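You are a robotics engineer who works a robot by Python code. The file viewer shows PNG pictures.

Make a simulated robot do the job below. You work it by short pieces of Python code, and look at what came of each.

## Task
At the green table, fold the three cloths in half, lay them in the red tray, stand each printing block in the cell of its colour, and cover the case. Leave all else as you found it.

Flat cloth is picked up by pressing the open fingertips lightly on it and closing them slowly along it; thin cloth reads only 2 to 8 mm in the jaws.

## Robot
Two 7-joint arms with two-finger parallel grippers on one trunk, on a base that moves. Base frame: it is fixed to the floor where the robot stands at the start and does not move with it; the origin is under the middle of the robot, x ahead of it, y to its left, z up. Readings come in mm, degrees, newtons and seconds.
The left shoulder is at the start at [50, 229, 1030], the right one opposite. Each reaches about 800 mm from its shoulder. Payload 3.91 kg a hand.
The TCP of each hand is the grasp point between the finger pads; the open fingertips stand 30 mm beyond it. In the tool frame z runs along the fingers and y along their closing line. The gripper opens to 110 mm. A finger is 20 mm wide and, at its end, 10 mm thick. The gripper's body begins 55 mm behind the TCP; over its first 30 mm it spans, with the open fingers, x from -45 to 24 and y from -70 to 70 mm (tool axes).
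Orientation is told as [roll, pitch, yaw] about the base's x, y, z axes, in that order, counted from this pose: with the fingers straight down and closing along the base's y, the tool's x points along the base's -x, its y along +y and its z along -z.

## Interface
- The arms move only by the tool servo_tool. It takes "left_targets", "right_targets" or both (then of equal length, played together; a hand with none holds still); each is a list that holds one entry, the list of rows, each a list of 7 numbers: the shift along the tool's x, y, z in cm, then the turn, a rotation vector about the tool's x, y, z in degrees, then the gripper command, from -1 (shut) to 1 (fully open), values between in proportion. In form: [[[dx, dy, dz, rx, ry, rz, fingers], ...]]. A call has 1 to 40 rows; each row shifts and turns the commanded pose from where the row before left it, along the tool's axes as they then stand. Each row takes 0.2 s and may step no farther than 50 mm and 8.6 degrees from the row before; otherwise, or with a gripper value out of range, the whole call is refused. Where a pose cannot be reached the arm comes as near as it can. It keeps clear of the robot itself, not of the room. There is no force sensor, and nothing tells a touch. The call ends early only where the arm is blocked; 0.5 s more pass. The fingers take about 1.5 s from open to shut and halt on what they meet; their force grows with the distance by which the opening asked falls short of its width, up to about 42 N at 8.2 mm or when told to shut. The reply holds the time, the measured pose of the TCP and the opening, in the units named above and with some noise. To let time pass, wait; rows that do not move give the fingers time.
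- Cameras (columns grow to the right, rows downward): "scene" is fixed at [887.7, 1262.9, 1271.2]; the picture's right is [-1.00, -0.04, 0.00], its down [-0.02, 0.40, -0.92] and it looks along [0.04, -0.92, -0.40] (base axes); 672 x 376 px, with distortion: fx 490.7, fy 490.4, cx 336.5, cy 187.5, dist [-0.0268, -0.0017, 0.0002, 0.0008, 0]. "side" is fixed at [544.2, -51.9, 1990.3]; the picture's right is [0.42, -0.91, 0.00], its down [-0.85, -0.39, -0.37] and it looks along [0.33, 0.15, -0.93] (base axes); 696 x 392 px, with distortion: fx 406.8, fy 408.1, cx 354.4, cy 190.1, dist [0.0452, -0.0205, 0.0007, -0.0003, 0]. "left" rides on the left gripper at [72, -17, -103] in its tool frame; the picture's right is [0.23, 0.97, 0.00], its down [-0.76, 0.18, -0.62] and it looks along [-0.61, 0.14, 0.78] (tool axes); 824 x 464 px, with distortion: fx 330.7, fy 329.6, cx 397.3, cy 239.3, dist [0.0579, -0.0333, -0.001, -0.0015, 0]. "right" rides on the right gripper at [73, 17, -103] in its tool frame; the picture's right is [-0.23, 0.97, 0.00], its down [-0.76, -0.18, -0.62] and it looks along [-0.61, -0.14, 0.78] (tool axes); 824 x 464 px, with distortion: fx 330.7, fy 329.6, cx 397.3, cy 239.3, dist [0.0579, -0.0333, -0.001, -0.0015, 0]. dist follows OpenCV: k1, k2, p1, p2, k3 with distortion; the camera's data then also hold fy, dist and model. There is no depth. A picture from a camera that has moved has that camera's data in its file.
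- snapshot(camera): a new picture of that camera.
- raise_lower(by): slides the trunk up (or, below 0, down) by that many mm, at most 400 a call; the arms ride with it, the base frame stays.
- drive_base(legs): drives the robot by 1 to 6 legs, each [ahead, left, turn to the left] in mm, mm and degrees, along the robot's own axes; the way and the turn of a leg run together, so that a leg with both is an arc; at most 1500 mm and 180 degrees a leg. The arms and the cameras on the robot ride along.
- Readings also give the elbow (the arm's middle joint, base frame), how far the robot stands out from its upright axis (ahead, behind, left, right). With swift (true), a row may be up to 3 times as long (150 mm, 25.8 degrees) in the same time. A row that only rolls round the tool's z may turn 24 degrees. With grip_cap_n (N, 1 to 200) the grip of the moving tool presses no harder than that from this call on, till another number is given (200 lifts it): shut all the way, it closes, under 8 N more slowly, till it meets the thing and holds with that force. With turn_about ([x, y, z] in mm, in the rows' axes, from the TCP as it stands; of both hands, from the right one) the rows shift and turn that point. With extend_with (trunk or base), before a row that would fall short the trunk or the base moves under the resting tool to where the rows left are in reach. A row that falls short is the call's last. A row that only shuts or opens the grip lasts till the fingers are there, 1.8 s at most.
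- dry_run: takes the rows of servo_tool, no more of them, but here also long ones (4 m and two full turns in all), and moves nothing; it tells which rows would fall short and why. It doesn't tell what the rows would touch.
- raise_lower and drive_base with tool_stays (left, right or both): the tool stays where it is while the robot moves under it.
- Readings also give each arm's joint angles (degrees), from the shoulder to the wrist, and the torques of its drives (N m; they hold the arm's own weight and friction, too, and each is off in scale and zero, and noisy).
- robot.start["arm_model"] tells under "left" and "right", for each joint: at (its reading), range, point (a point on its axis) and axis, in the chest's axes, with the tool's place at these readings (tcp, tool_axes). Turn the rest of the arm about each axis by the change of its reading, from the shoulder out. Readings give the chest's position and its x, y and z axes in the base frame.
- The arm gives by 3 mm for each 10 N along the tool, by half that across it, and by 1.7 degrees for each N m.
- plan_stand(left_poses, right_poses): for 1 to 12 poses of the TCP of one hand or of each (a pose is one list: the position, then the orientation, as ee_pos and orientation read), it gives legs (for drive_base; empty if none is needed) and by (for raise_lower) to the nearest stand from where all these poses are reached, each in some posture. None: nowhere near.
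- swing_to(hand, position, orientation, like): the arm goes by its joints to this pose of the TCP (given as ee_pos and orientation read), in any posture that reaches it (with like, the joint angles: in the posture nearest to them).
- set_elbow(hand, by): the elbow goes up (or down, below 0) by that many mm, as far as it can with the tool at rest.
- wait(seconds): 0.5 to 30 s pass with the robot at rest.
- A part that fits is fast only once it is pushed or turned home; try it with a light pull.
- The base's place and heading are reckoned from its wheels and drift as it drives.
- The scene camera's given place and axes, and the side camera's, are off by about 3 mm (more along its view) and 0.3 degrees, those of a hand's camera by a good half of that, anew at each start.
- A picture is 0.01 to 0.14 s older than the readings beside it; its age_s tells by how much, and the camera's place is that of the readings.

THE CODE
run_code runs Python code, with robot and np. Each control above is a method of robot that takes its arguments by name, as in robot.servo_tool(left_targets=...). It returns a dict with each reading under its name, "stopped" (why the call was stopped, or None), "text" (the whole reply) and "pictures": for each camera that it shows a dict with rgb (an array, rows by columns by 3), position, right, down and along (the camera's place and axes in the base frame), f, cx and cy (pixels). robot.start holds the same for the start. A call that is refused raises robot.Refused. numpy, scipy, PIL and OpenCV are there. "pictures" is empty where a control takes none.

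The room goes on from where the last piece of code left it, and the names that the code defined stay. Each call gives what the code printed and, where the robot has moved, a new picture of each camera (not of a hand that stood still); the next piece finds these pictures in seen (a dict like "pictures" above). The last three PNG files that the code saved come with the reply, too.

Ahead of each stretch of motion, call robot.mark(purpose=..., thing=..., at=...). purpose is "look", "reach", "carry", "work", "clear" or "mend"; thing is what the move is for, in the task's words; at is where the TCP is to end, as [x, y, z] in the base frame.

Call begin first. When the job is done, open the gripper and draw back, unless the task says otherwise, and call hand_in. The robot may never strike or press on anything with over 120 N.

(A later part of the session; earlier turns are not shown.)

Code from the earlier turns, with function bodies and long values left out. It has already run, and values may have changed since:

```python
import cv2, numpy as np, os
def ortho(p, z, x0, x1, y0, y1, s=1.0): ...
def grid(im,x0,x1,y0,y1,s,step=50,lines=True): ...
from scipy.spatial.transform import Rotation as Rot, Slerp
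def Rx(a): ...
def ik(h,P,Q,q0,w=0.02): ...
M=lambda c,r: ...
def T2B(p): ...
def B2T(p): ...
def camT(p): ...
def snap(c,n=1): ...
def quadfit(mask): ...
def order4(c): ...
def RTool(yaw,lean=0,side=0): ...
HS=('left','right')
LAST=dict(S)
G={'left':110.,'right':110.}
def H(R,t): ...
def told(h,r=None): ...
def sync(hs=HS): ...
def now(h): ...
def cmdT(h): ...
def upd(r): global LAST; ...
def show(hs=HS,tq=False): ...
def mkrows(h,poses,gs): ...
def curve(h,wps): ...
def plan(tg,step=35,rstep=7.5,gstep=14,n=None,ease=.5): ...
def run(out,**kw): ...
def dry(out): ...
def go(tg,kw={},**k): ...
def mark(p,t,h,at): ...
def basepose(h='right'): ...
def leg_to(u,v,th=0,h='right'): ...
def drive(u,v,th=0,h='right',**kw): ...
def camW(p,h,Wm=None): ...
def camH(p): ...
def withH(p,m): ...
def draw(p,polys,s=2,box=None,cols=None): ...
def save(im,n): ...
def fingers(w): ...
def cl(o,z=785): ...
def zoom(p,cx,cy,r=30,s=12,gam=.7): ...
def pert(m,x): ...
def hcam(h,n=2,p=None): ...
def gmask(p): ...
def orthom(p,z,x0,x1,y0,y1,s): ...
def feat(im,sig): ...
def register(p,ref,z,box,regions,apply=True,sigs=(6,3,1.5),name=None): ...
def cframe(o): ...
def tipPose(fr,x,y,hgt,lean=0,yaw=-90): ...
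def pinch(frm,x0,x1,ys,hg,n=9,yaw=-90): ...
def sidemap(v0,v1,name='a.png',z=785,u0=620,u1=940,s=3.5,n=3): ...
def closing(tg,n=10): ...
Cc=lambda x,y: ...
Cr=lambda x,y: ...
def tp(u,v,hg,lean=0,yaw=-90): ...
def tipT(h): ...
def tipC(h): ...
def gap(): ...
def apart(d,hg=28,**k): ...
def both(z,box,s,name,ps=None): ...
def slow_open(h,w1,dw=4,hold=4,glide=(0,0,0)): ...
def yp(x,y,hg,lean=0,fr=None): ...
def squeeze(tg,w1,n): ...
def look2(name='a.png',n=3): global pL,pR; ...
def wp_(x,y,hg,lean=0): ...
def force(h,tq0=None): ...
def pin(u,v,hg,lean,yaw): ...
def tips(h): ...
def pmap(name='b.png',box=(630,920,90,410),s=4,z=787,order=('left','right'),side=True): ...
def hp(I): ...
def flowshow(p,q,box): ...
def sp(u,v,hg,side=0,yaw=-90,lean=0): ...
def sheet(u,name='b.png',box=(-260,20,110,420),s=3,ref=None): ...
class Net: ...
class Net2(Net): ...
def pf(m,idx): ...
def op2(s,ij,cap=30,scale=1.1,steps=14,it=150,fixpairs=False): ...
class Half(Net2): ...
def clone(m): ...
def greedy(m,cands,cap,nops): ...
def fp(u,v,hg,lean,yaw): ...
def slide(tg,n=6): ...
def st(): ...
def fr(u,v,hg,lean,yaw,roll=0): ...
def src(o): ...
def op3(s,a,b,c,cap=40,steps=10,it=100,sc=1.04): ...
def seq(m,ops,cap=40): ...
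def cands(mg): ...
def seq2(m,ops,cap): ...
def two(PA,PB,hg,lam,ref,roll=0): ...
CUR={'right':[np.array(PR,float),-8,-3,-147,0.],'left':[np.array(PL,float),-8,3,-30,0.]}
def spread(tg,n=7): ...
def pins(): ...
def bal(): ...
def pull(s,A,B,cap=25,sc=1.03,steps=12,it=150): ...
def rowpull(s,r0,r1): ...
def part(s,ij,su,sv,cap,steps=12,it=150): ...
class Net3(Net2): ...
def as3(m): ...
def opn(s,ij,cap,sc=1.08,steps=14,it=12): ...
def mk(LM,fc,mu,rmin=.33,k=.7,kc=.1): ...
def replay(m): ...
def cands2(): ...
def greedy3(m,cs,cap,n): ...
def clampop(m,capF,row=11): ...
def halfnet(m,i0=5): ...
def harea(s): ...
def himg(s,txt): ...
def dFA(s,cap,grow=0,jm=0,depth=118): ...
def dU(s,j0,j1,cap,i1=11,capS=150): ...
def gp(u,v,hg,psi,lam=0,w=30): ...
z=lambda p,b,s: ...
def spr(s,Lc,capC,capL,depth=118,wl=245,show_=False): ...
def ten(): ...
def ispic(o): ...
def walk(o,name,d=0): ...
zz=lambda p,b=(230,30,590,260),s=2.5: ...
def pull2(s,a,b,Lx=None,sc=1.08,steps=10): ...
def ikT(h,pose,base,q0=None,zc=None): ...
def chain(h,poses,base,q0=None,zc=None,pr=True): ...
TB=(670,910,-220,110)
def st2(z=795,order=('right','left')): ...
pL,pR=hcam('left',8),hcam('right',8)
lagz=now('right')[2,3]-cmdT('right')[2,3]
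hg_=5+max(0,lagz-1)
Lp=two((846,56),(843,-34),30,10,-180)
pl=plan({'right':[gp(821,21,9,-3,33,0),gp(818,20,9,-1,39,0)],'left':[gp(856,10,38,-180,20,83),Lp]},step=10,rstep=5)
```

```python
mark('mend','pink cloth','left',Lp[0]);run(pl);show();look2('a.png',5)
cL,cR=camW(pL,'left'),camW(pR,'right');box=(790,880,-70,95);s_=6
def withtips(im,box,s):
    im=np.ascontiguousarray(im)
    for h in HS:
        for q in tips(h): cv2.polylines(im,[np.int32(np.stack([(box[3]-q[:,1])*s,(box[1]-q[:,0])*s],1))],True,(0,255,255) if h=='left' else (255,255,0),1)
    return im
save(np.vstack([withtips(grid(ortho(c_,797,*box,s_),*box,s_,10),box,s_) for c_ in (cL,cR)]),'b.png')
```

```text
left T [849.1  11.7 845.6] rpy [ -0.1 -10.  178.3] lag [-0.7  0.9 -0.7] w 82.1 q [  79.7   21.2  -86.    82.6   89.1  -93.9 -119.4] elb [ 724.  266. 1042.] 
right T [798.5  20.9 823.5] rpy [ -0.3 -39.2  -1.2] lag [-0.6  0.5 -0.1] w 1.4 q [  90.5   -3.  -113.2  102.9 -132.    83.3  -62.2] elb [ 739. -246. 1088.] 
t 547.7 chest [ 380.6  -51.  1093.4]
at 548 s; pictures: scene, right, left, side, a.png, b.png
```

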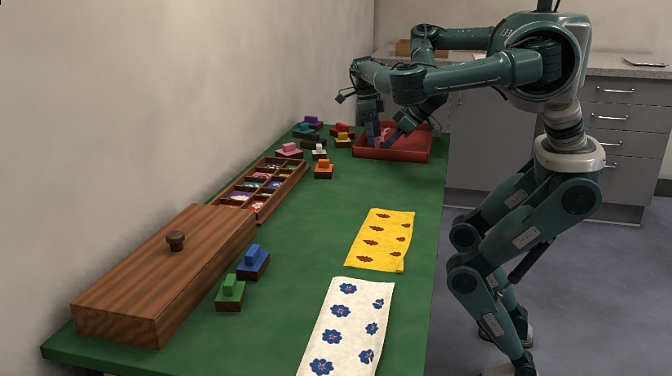

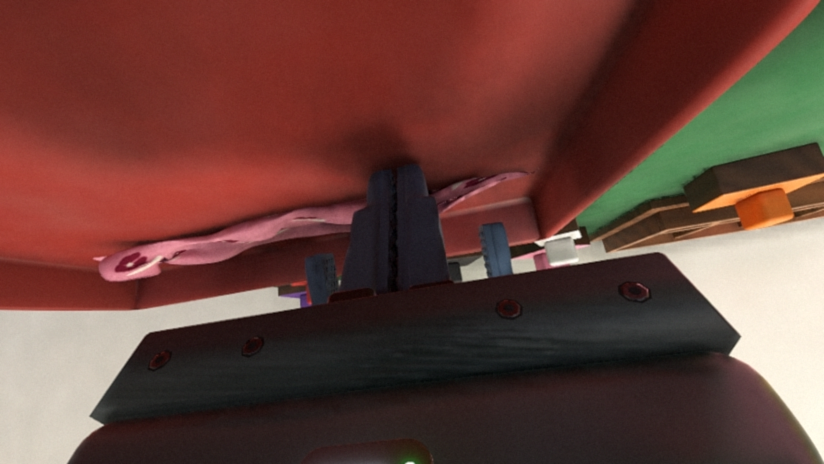

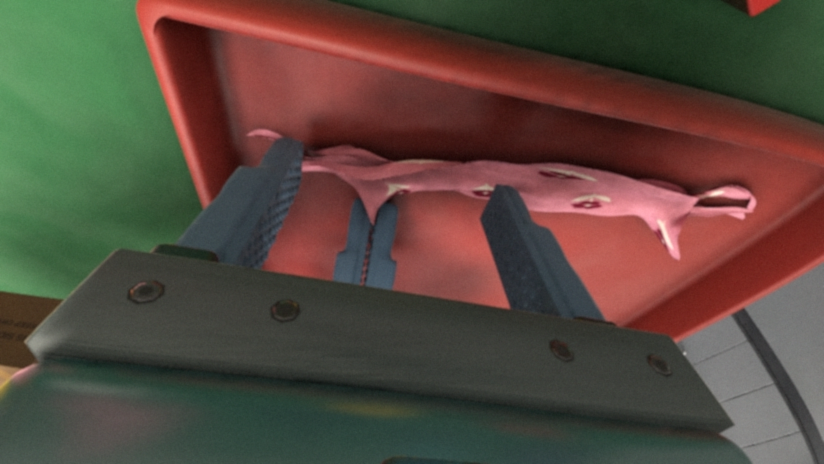

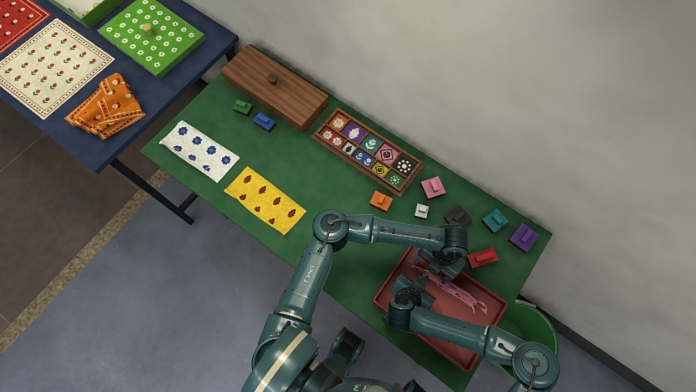

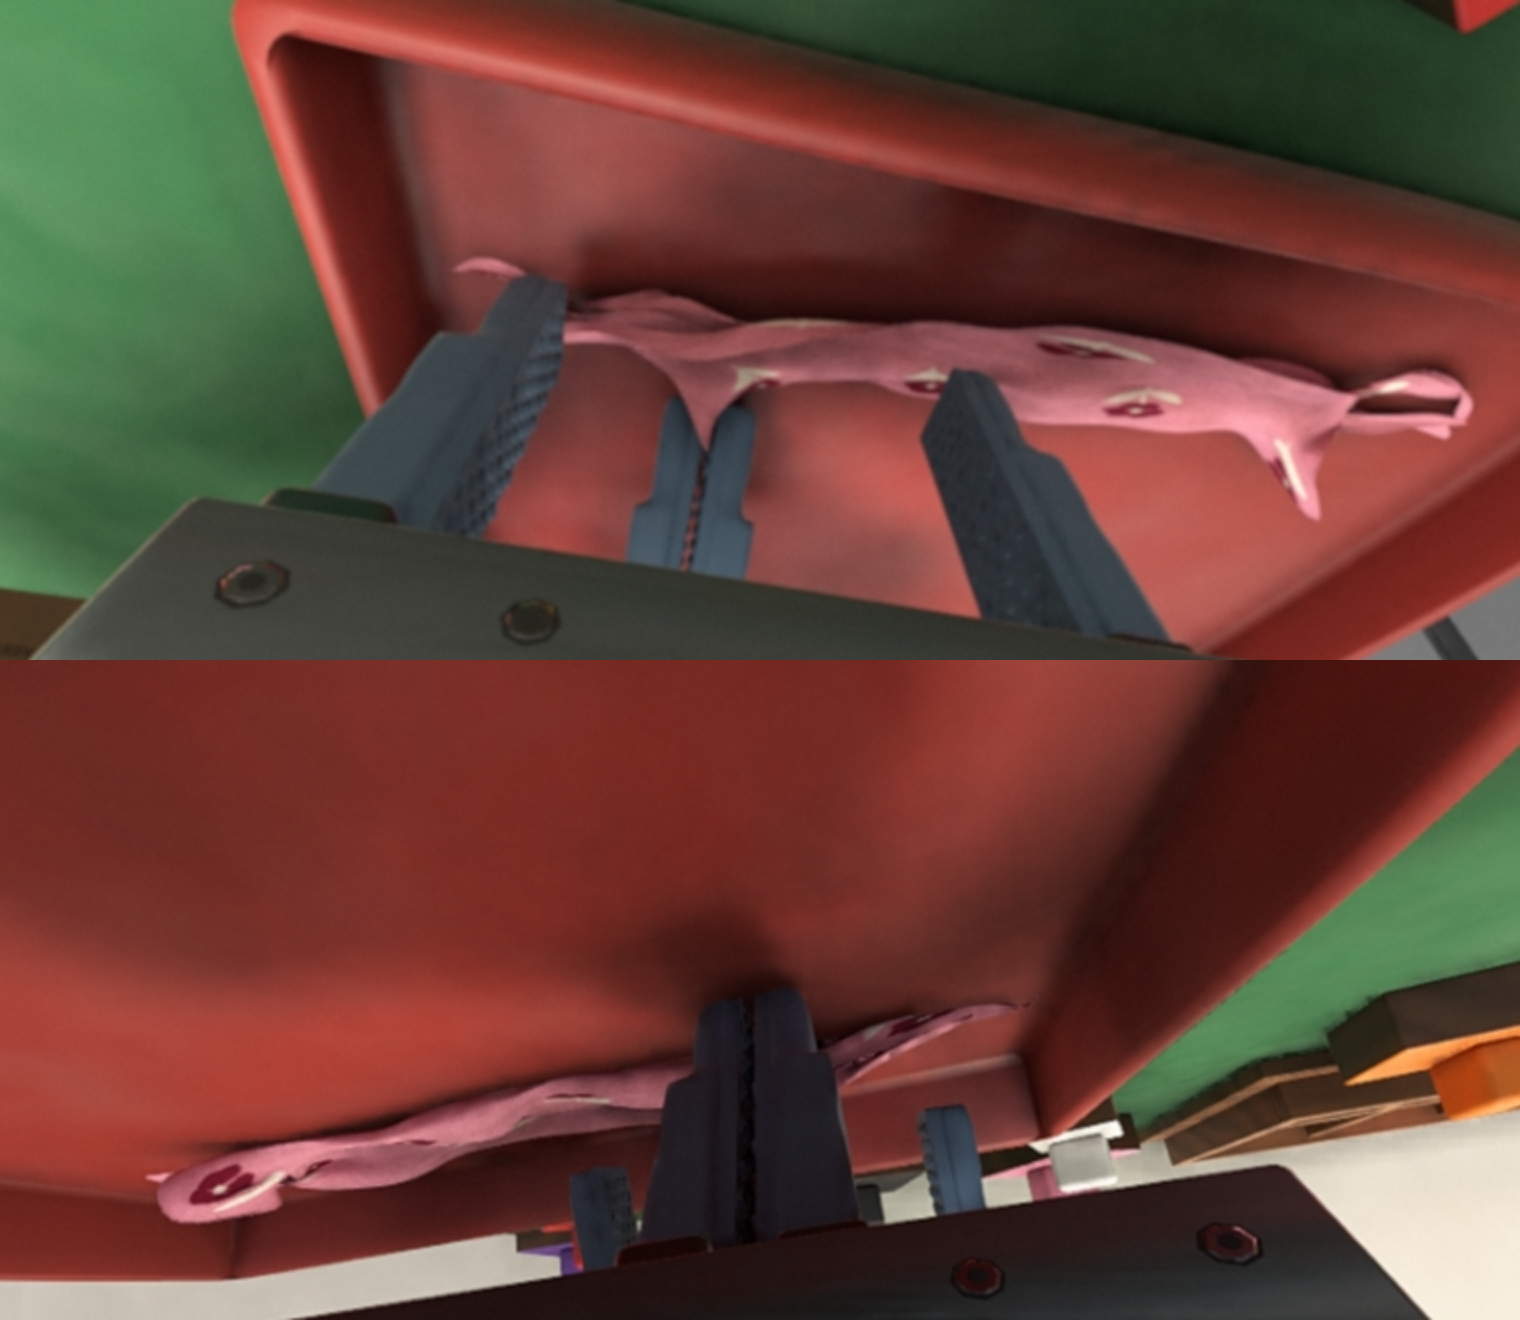

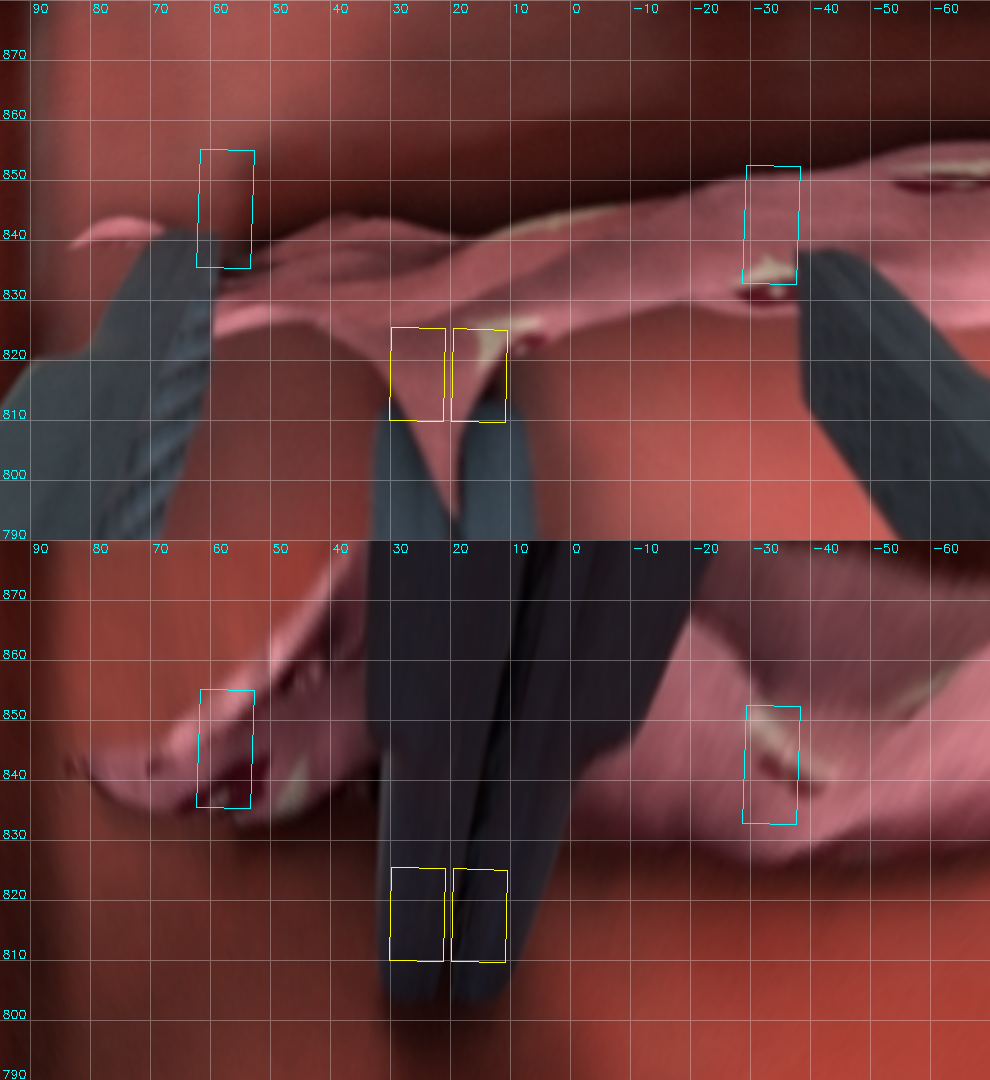

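```python
PA,PB=np.array([831.,53]),np.array([837.,-36])
pl=plan({'right':[gp(818,20,9,2,39,0),gp(817,20,8.5,4,39,0)],'left':[two(PA,PB,24,16,-180),two(PA,PB,9,16,-180)]},step=10,rstep=5);r_=dry(pl)
if 'every row' in r_['text']:
    run(pl);show();TQL=np.array(LAST['left_joint torques']);TQR=np.array(LAST['right_joint torques'])
    CUR['left']=[np.array([PA,PB]),9,16,-180,0]
    spread({'left':([PA,PB],-10,15,0)},n=3);bal();print(force('left',TQL));look2('a.png',4)
```

```text
4 rows: every row is in reach
left T [841.9  10.1 825.3] rpy [   0.1  -16.  -176.2] lag [-0.3  1.  -0.3] w 81.2 q [  76.7   20.1  -85.5   78.3   92.   -94.6 -117.1] elb [ 723.  260. 1026.] 
right T [797.7  19.6 823.7] rpy [ -0.2 -39.2   3.8] lag [-0.5  1.   0.6] w 1.4 q [  91.3   -1.2 -114.1  105.2 -133.9   80.   -65. ] elb [ 739. -256. 1092.] 
t 549.2 chest [ 380.5  -51.  1093.4]
left +y finger higher than told to by deg 0.29 true roll 0.29 lag [ 0.2  0.6 17.6] w 81.2 80.7
right +y finger higher than told to by deg -0.15 true roll -0.15 lag [-2.8  0.9  0.4] w 1.4 0.0
[-5.2  4.3 35.2]
at 551 s; pictures: scene, right, left, side, a.png
```

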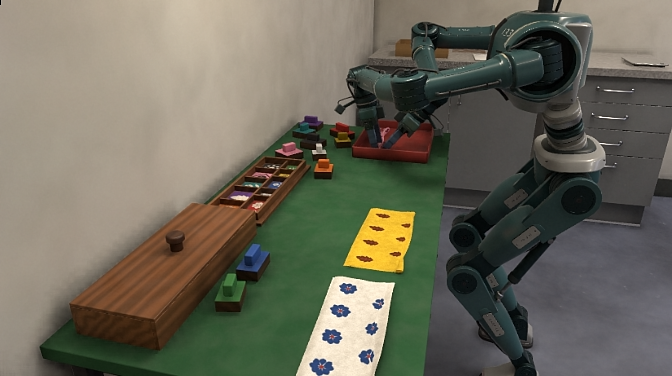

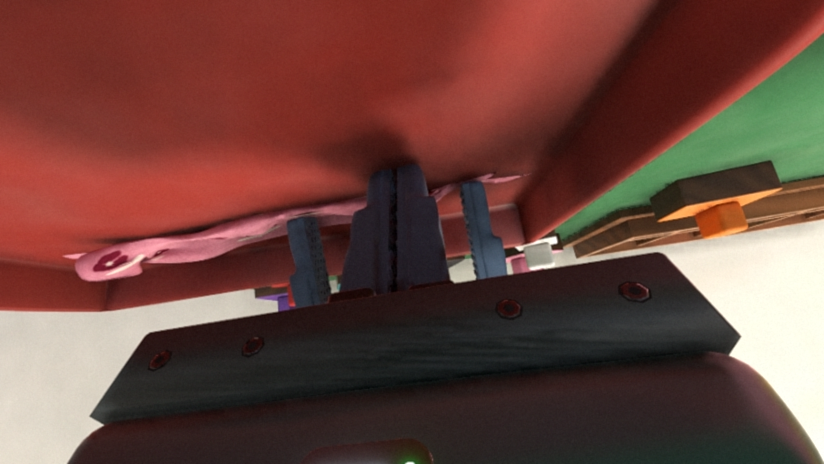

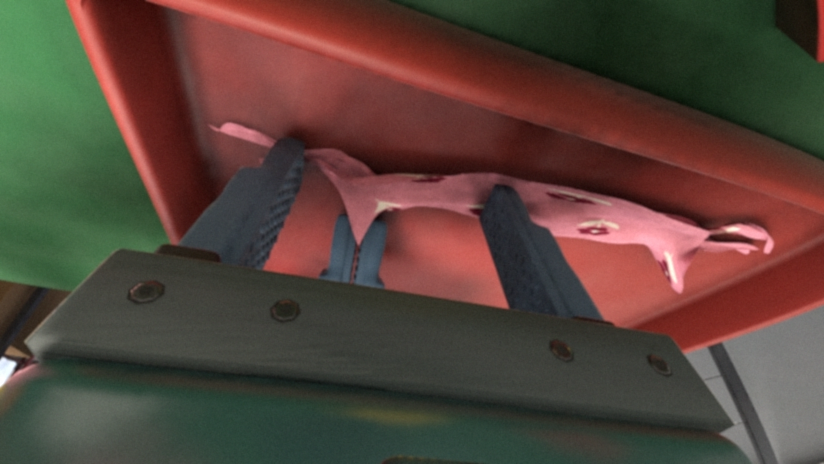

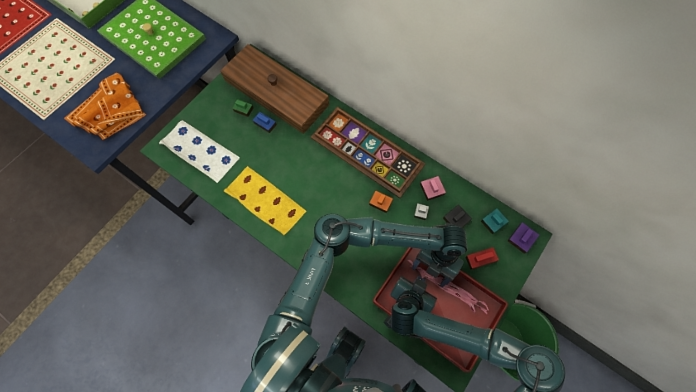

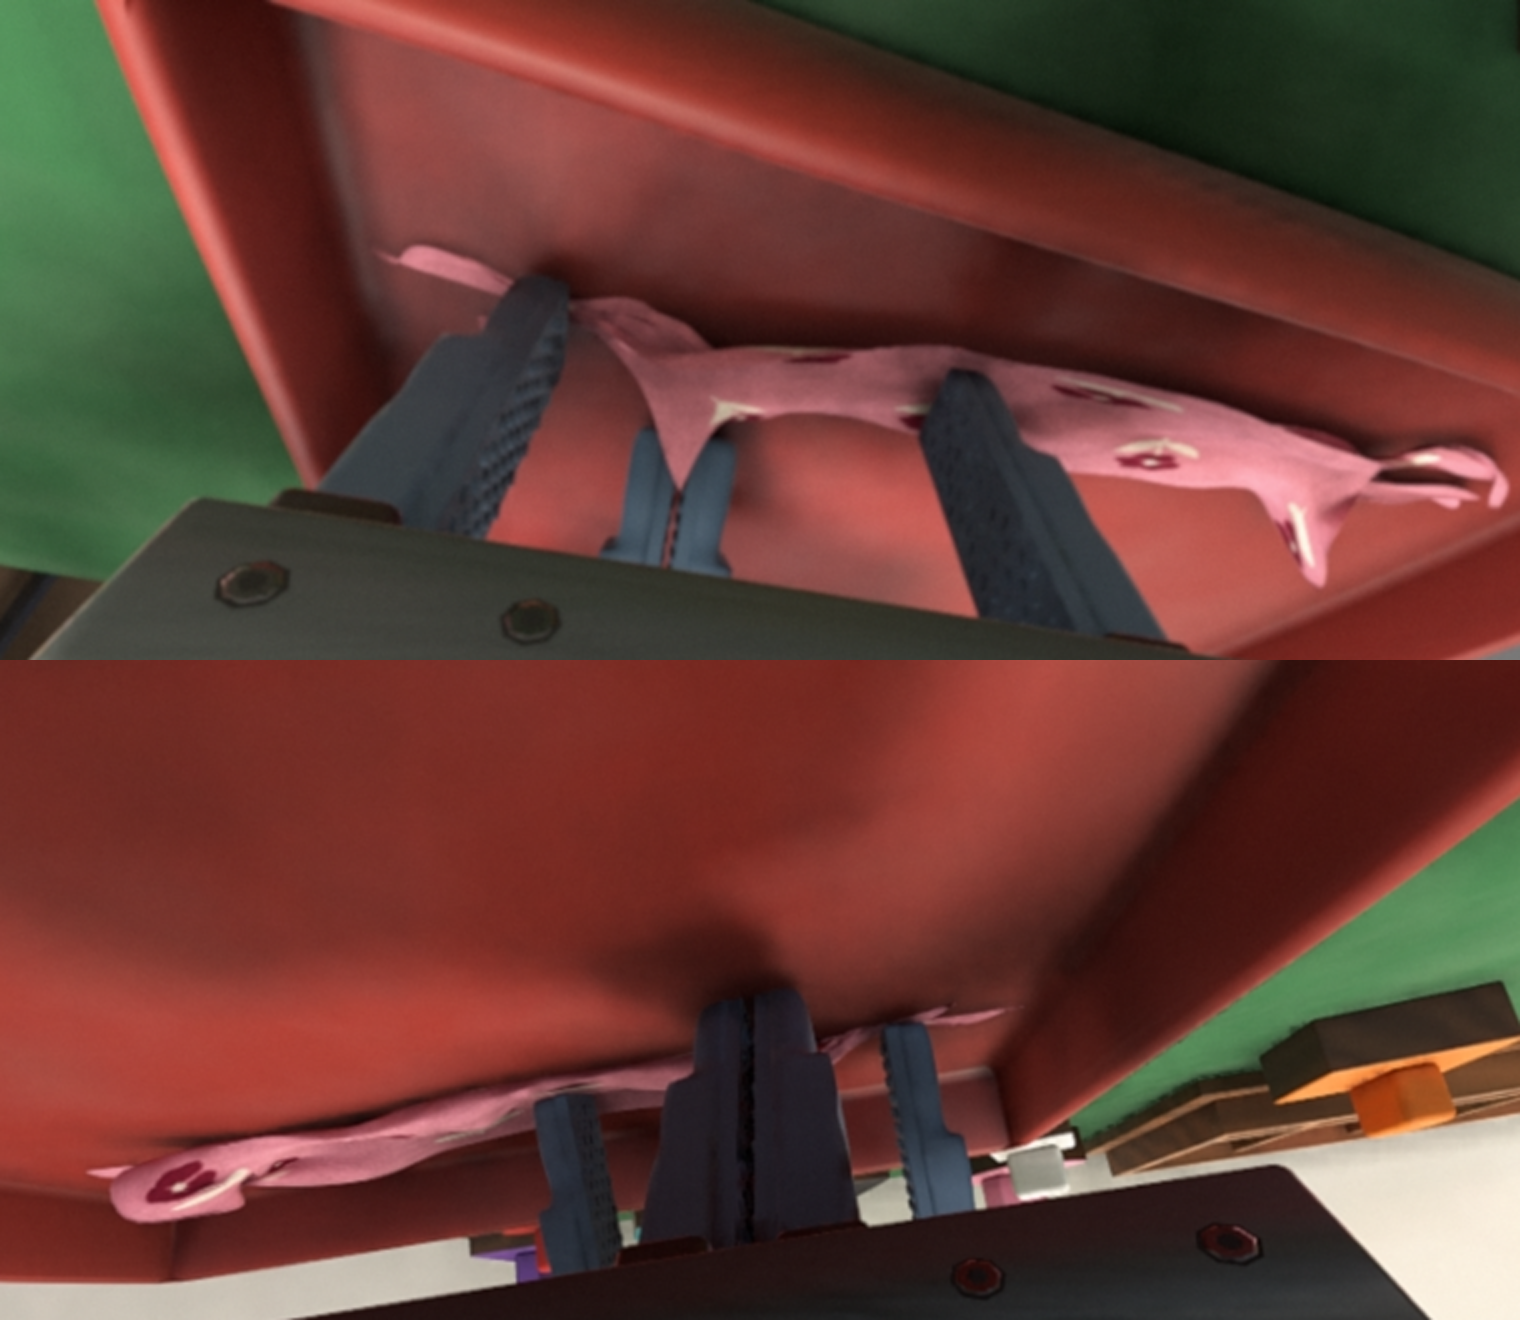

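```python
def both_move(Lt,Rt,n):
    """left: (points,hg,lam,roll); right: pose"""
    P0,h0,l0,ref,r0=CUR['left'];P,hg,lam,roll=Lt;P=np.array(P,float);ts=np.arange(1,n+1)/n;Ms=[];gs=[]
    for i,t in enumerate(ts):
        p,R_,w=two(*(P0+(P-P0)*t),h0+(hg-h0)*t+.02*(-1)**i,l0+(lam-l0)*t,ref,r0+(roll-r0)*t);Ms.append(H(R_,p));gs.append(w)
    rows,end=mkrows('left',Ms,np.array(gs));out={'left':(rows,end,gs[-1])};CUR['left']=[P,hg,lam,ref,roll]
    c=cmdT('right');sl=Slerp([0,1],Rot.from_matrix([c[:3,:3],Rt[1]]))
    rows,end=mkrows('right',[H(sl(t).as_matrix(),c[:3,3]+(Rt[0]-c[:3,3])*t) for t in ts],G['right']+(Rt[2]-G['right'])*ts);out['right']=(rows,end,Rt[2])
    return run(out)
def ff(): print('FL',force('left',TQL).round(1),'FR',force('right',TQR).round(1),'wR',LAST['right_width'])
mark('mend','pink cloth','right',gp(795,24,9,2,39)[0])
both_move(([PA,PB],-10,3,0),gp(797,22,9,3,39,0),5);bal();ff();look2('a.png',4)
```

```text
left +y finger higher than told to by deg -0.20 true roll -0.20 lag [ 1.1 -1.3 18.4] w 81.2 80.7
right +y finger higher than told to by deg -0.08 true roll -0.08 lag [-1.1  0.8  0. ] w 1.4 0
FL [-0.5  0.9 33.7] FR [ 1.  -1.6 -1.6] wR 1.4
at 554 s; pictures: scene, right, left, side, a.png
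```

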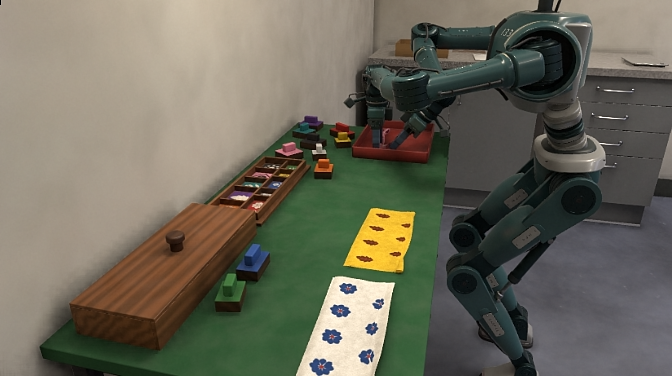

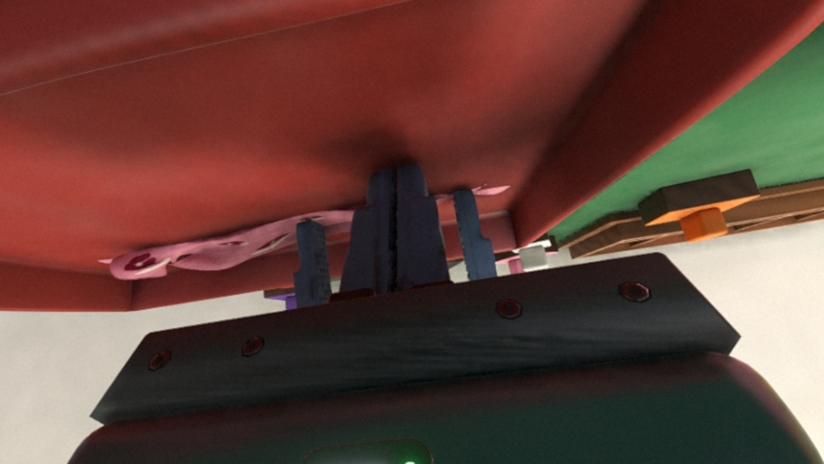

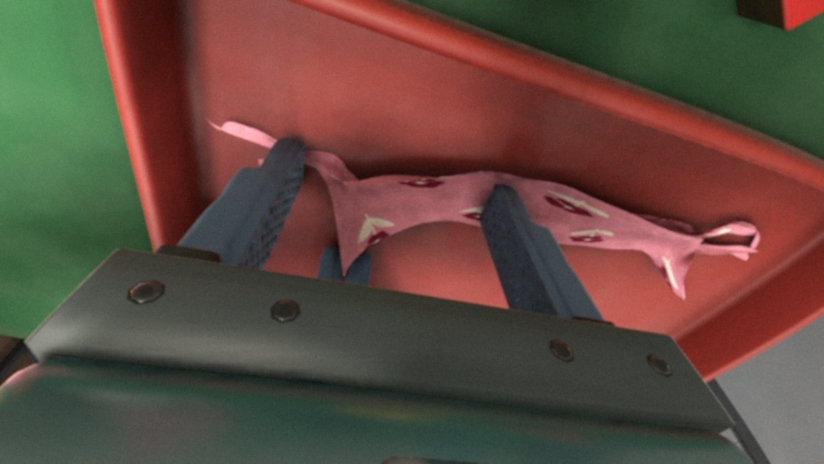

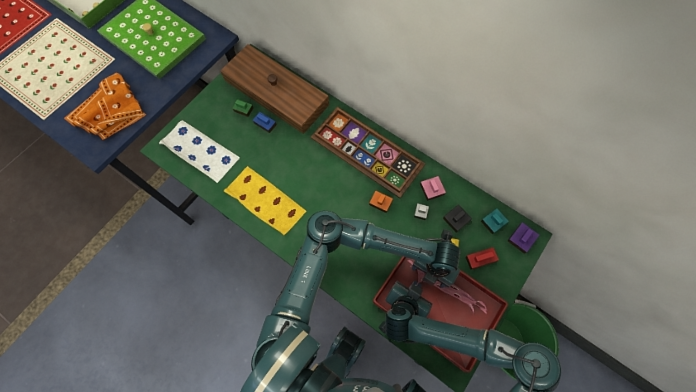

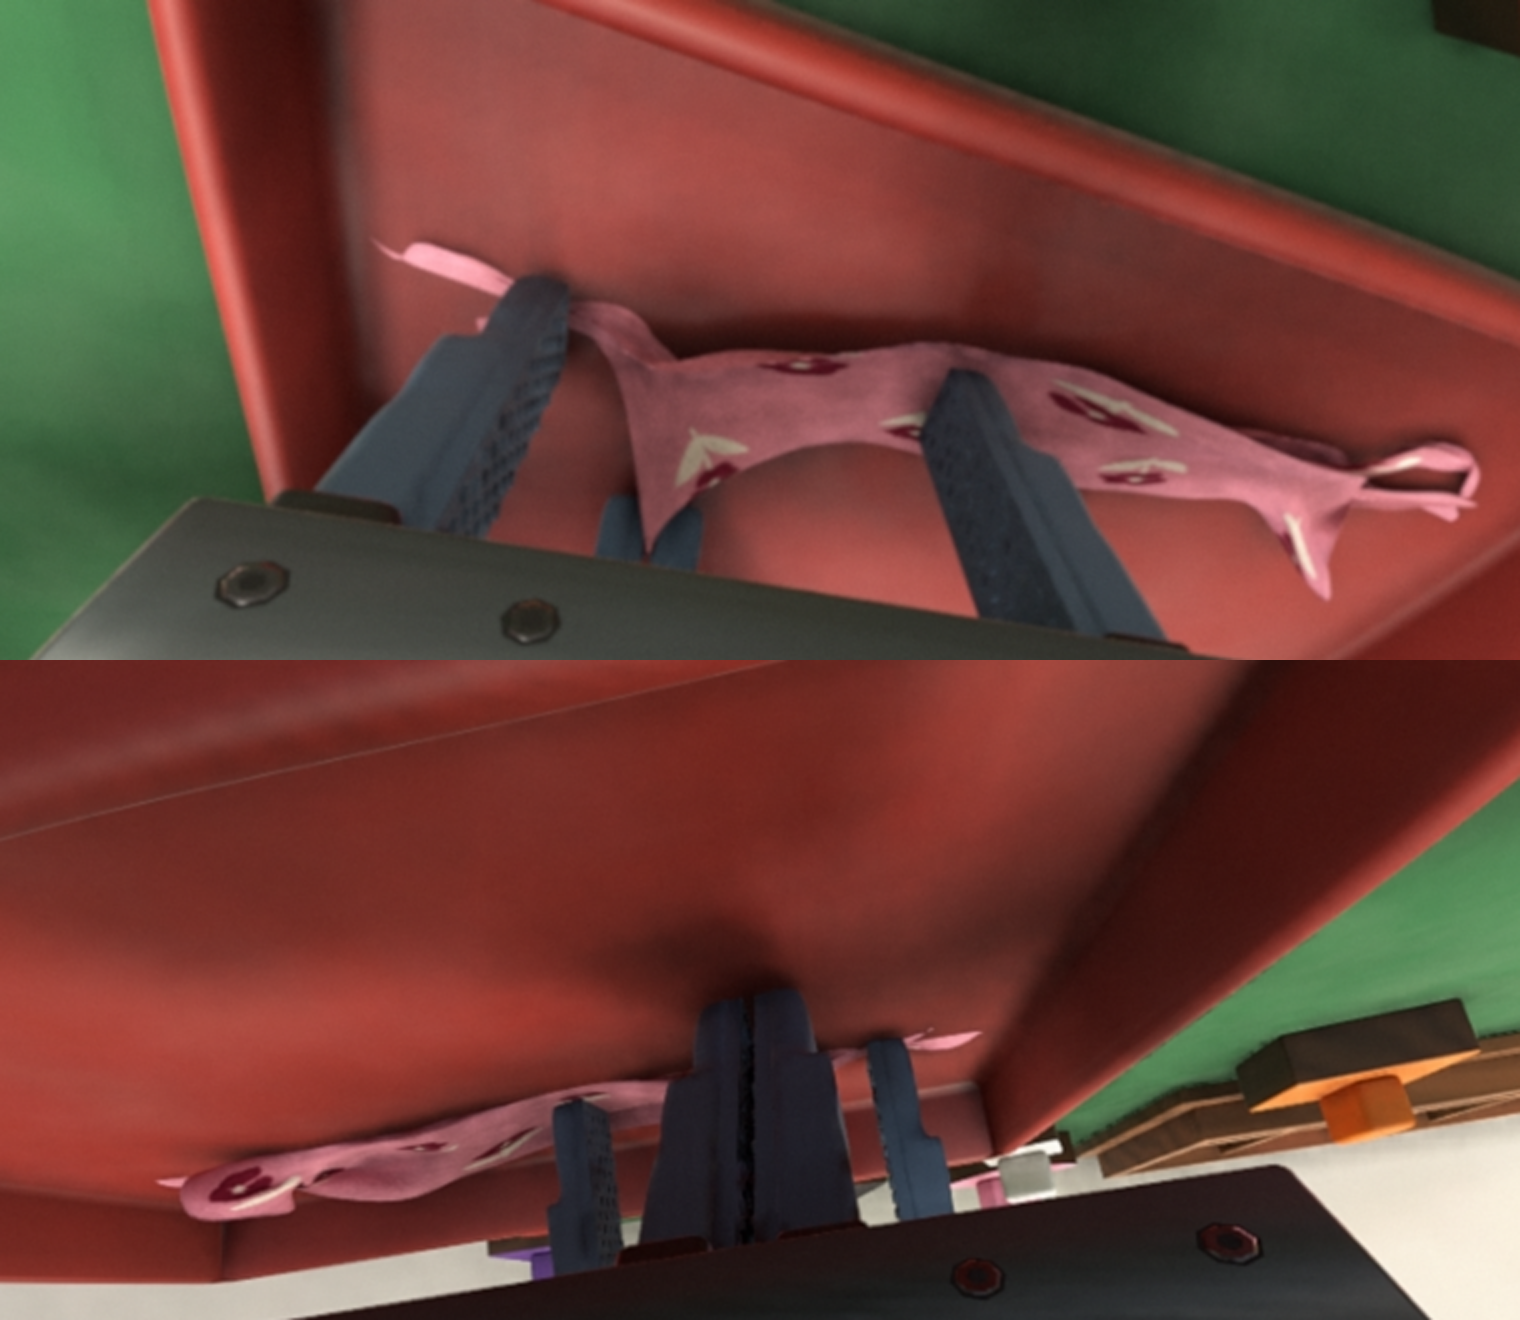

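```python
both_move(([PA,PB],-10,1,0),gp(765,33,9.5,-6,27,0),5);bal();ff()
def tmap(name='b.png',z=795,s=4,order=('right','left'),box=None): return pmap(name,box=box or TB,s=s,z=z,order=order)
look2('a.png',4);tmap()
```

```text
left +y finger higher than told to by deg -0.20 true roll -0.20 lag [ 0.5 -1.7 18.5] w 81.2 80.7
right +y finger higher than told to by deg -0.27 true roll -0.27 lag [ 1.6 -0.7 -0.1] w 1.4 0
FL [-3.4  1.1 36.2] FR [ 6.3 -6.7 -1.6] wR 1.4
at 560 s; pictures: scene, right, side, a.png, b.png
```

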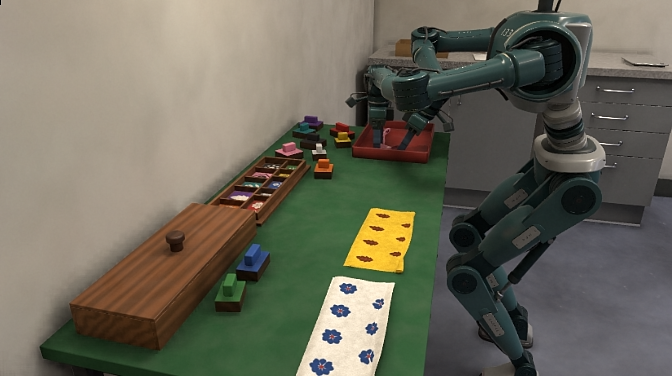

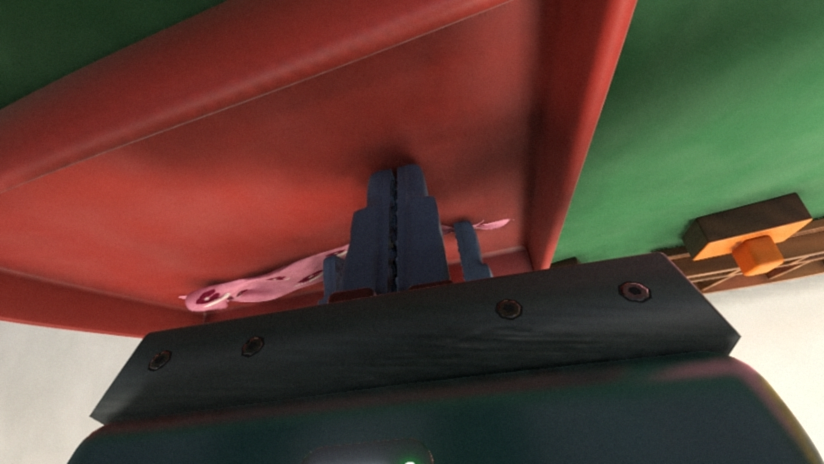

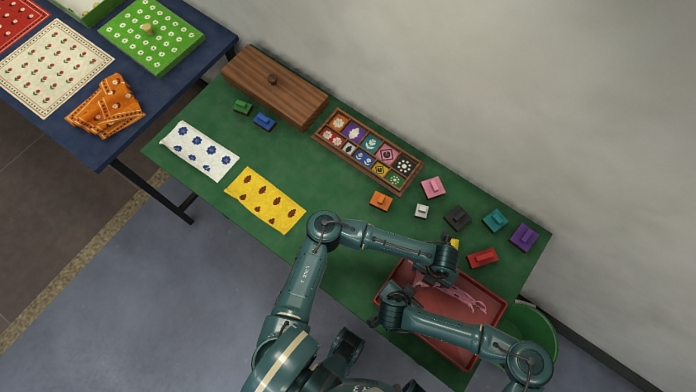

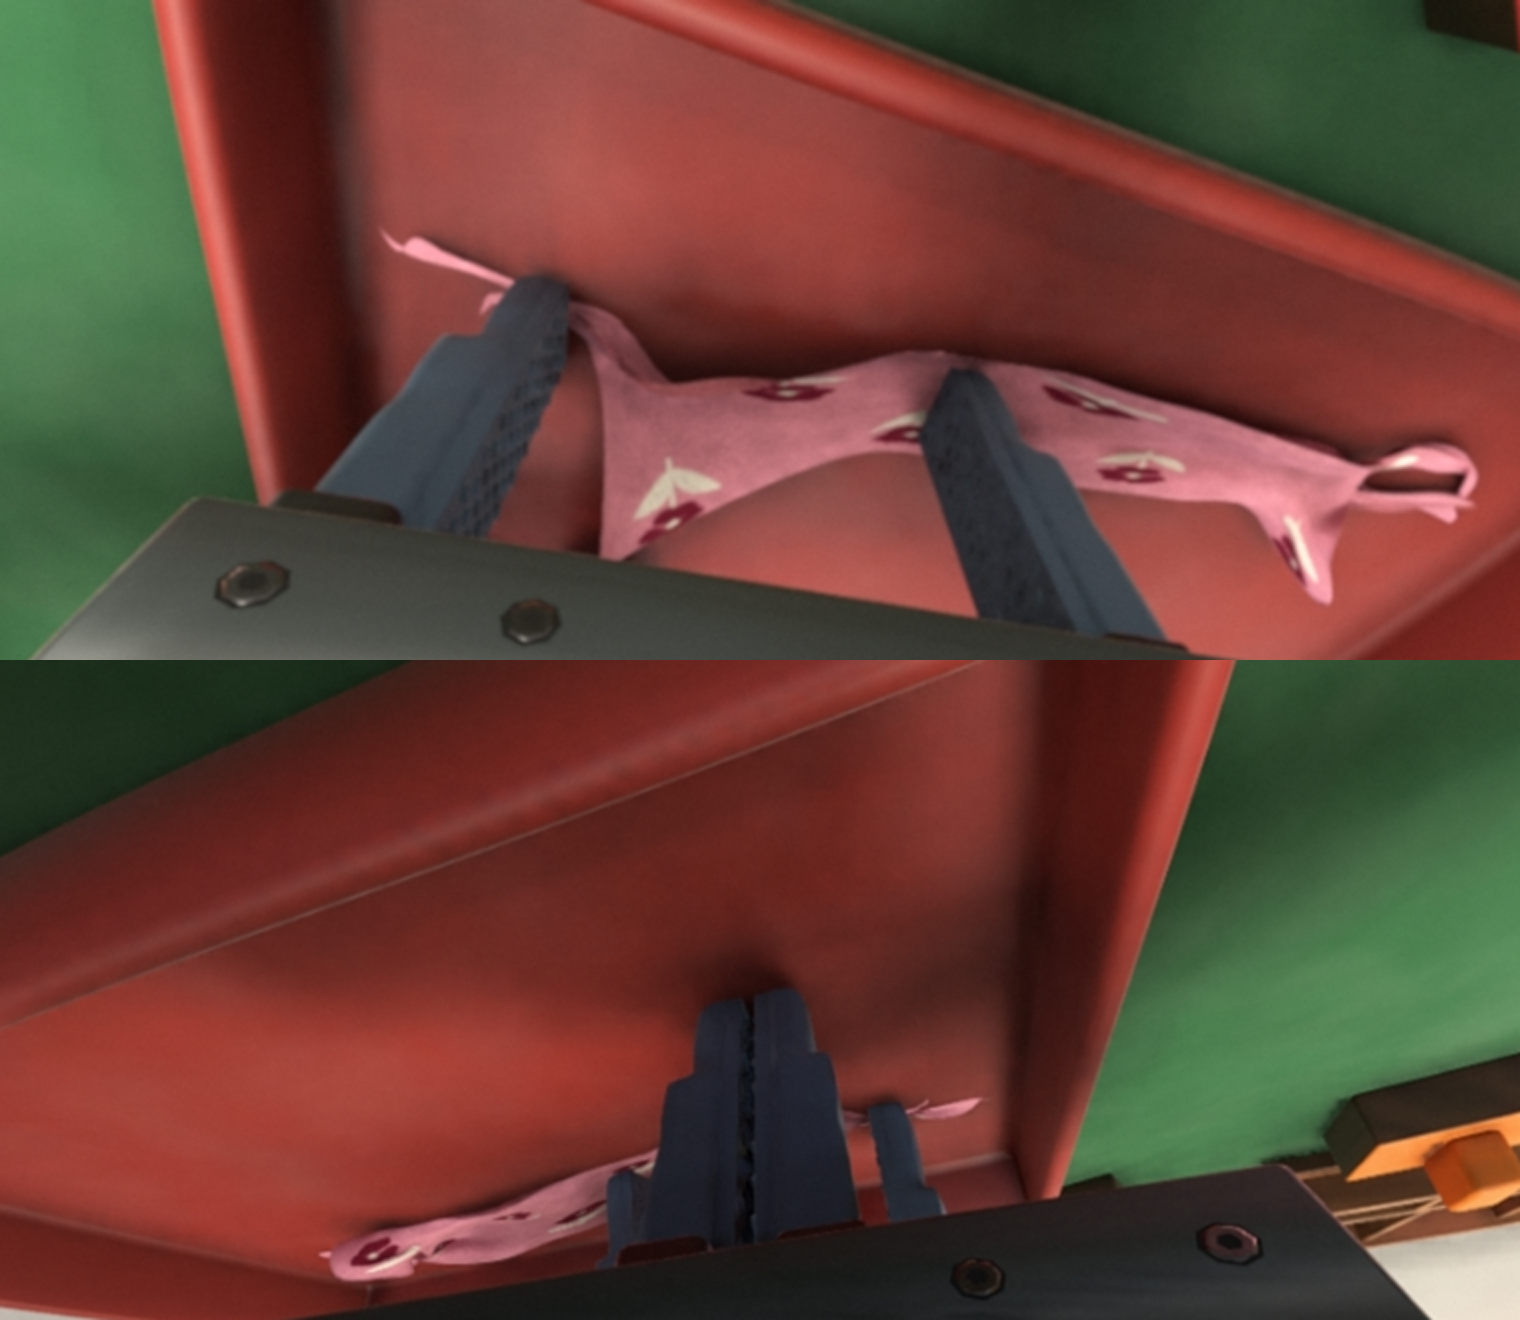

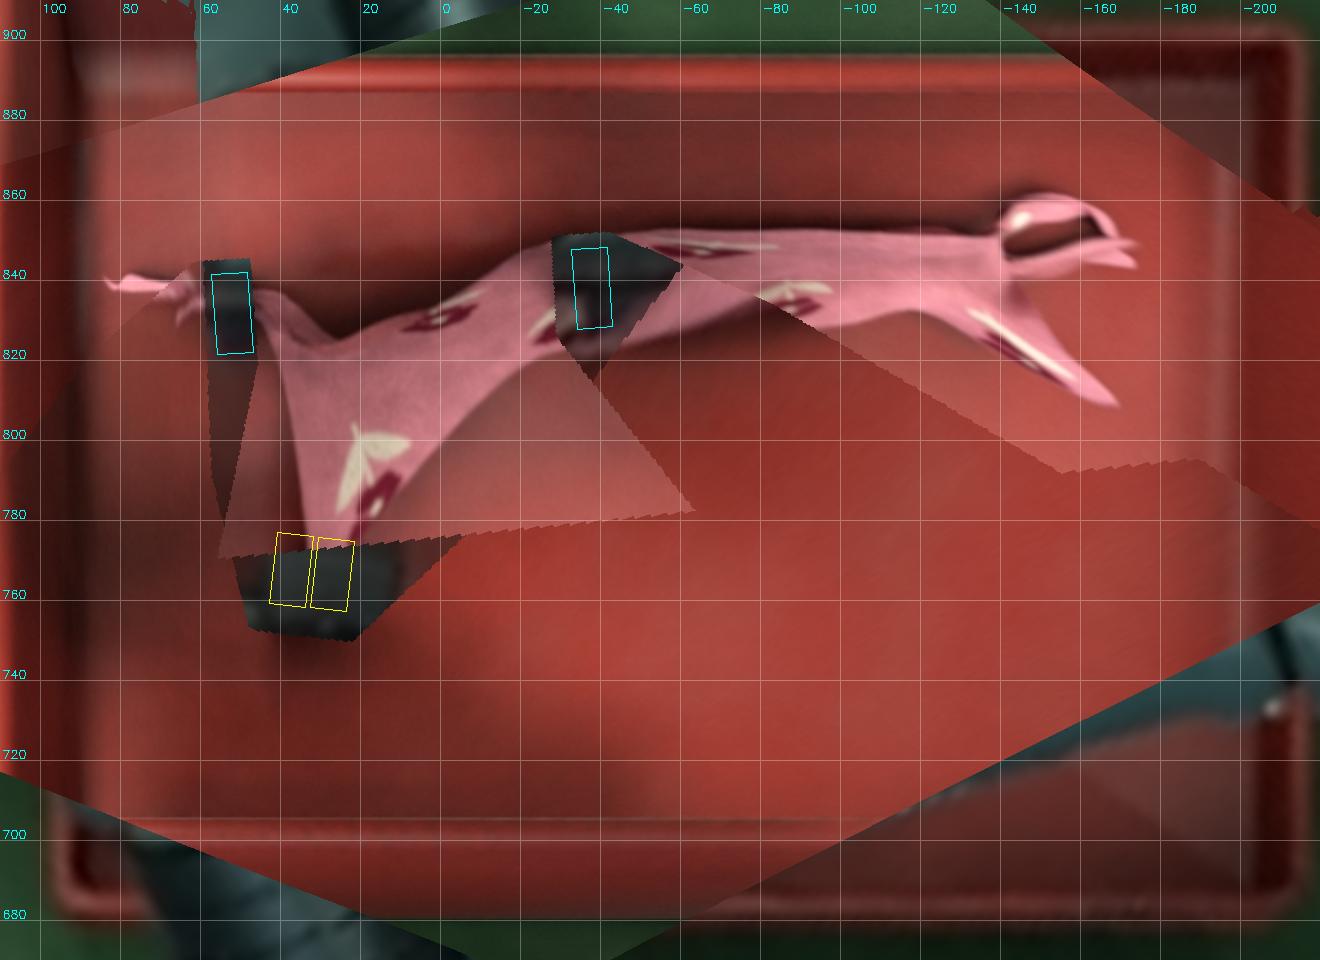

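```python
slide({'right':gp(742,44,10,-16,18,0)},n=4);bal();ff()
if LAST['right_width']>1.1 and np.linalg.norm(force('right',TQR))<22:
    slide({'right':gp(722,55,10,-22,12,0)},n=4);bal();ff()
look2('a.png',4);tmap()
```

```text
left +y finger higher than told to by deg -0.20 true roll -0.20 lag [-1.1 -1.6 18.5] w 80.5 80.7
right +y finger higher than told to by deg -0.28 true roll -0.28 lag [ 4.5 -2.7  0.1] w 1.2 0
FL [-9.3  3.4 39.2] FR [15.  -9.9 -4.4] wR 1.2
left +y finger higher than told to by deg -0.30 true roll -0.30 lag [-2.5 -1.  18.3] w 80.0 80.7
right +y finger higher than told to by deg -0.19 true roll -0.19 lag [ 7.1 -3.9 -0.1] w 1.2 0
FL [-12.5   5.7  39.3] FR [ 21.  -13.9  -4.6] wR 1.2
at 567 s; pictures: scene, right, left, side, a.png, b.png
```

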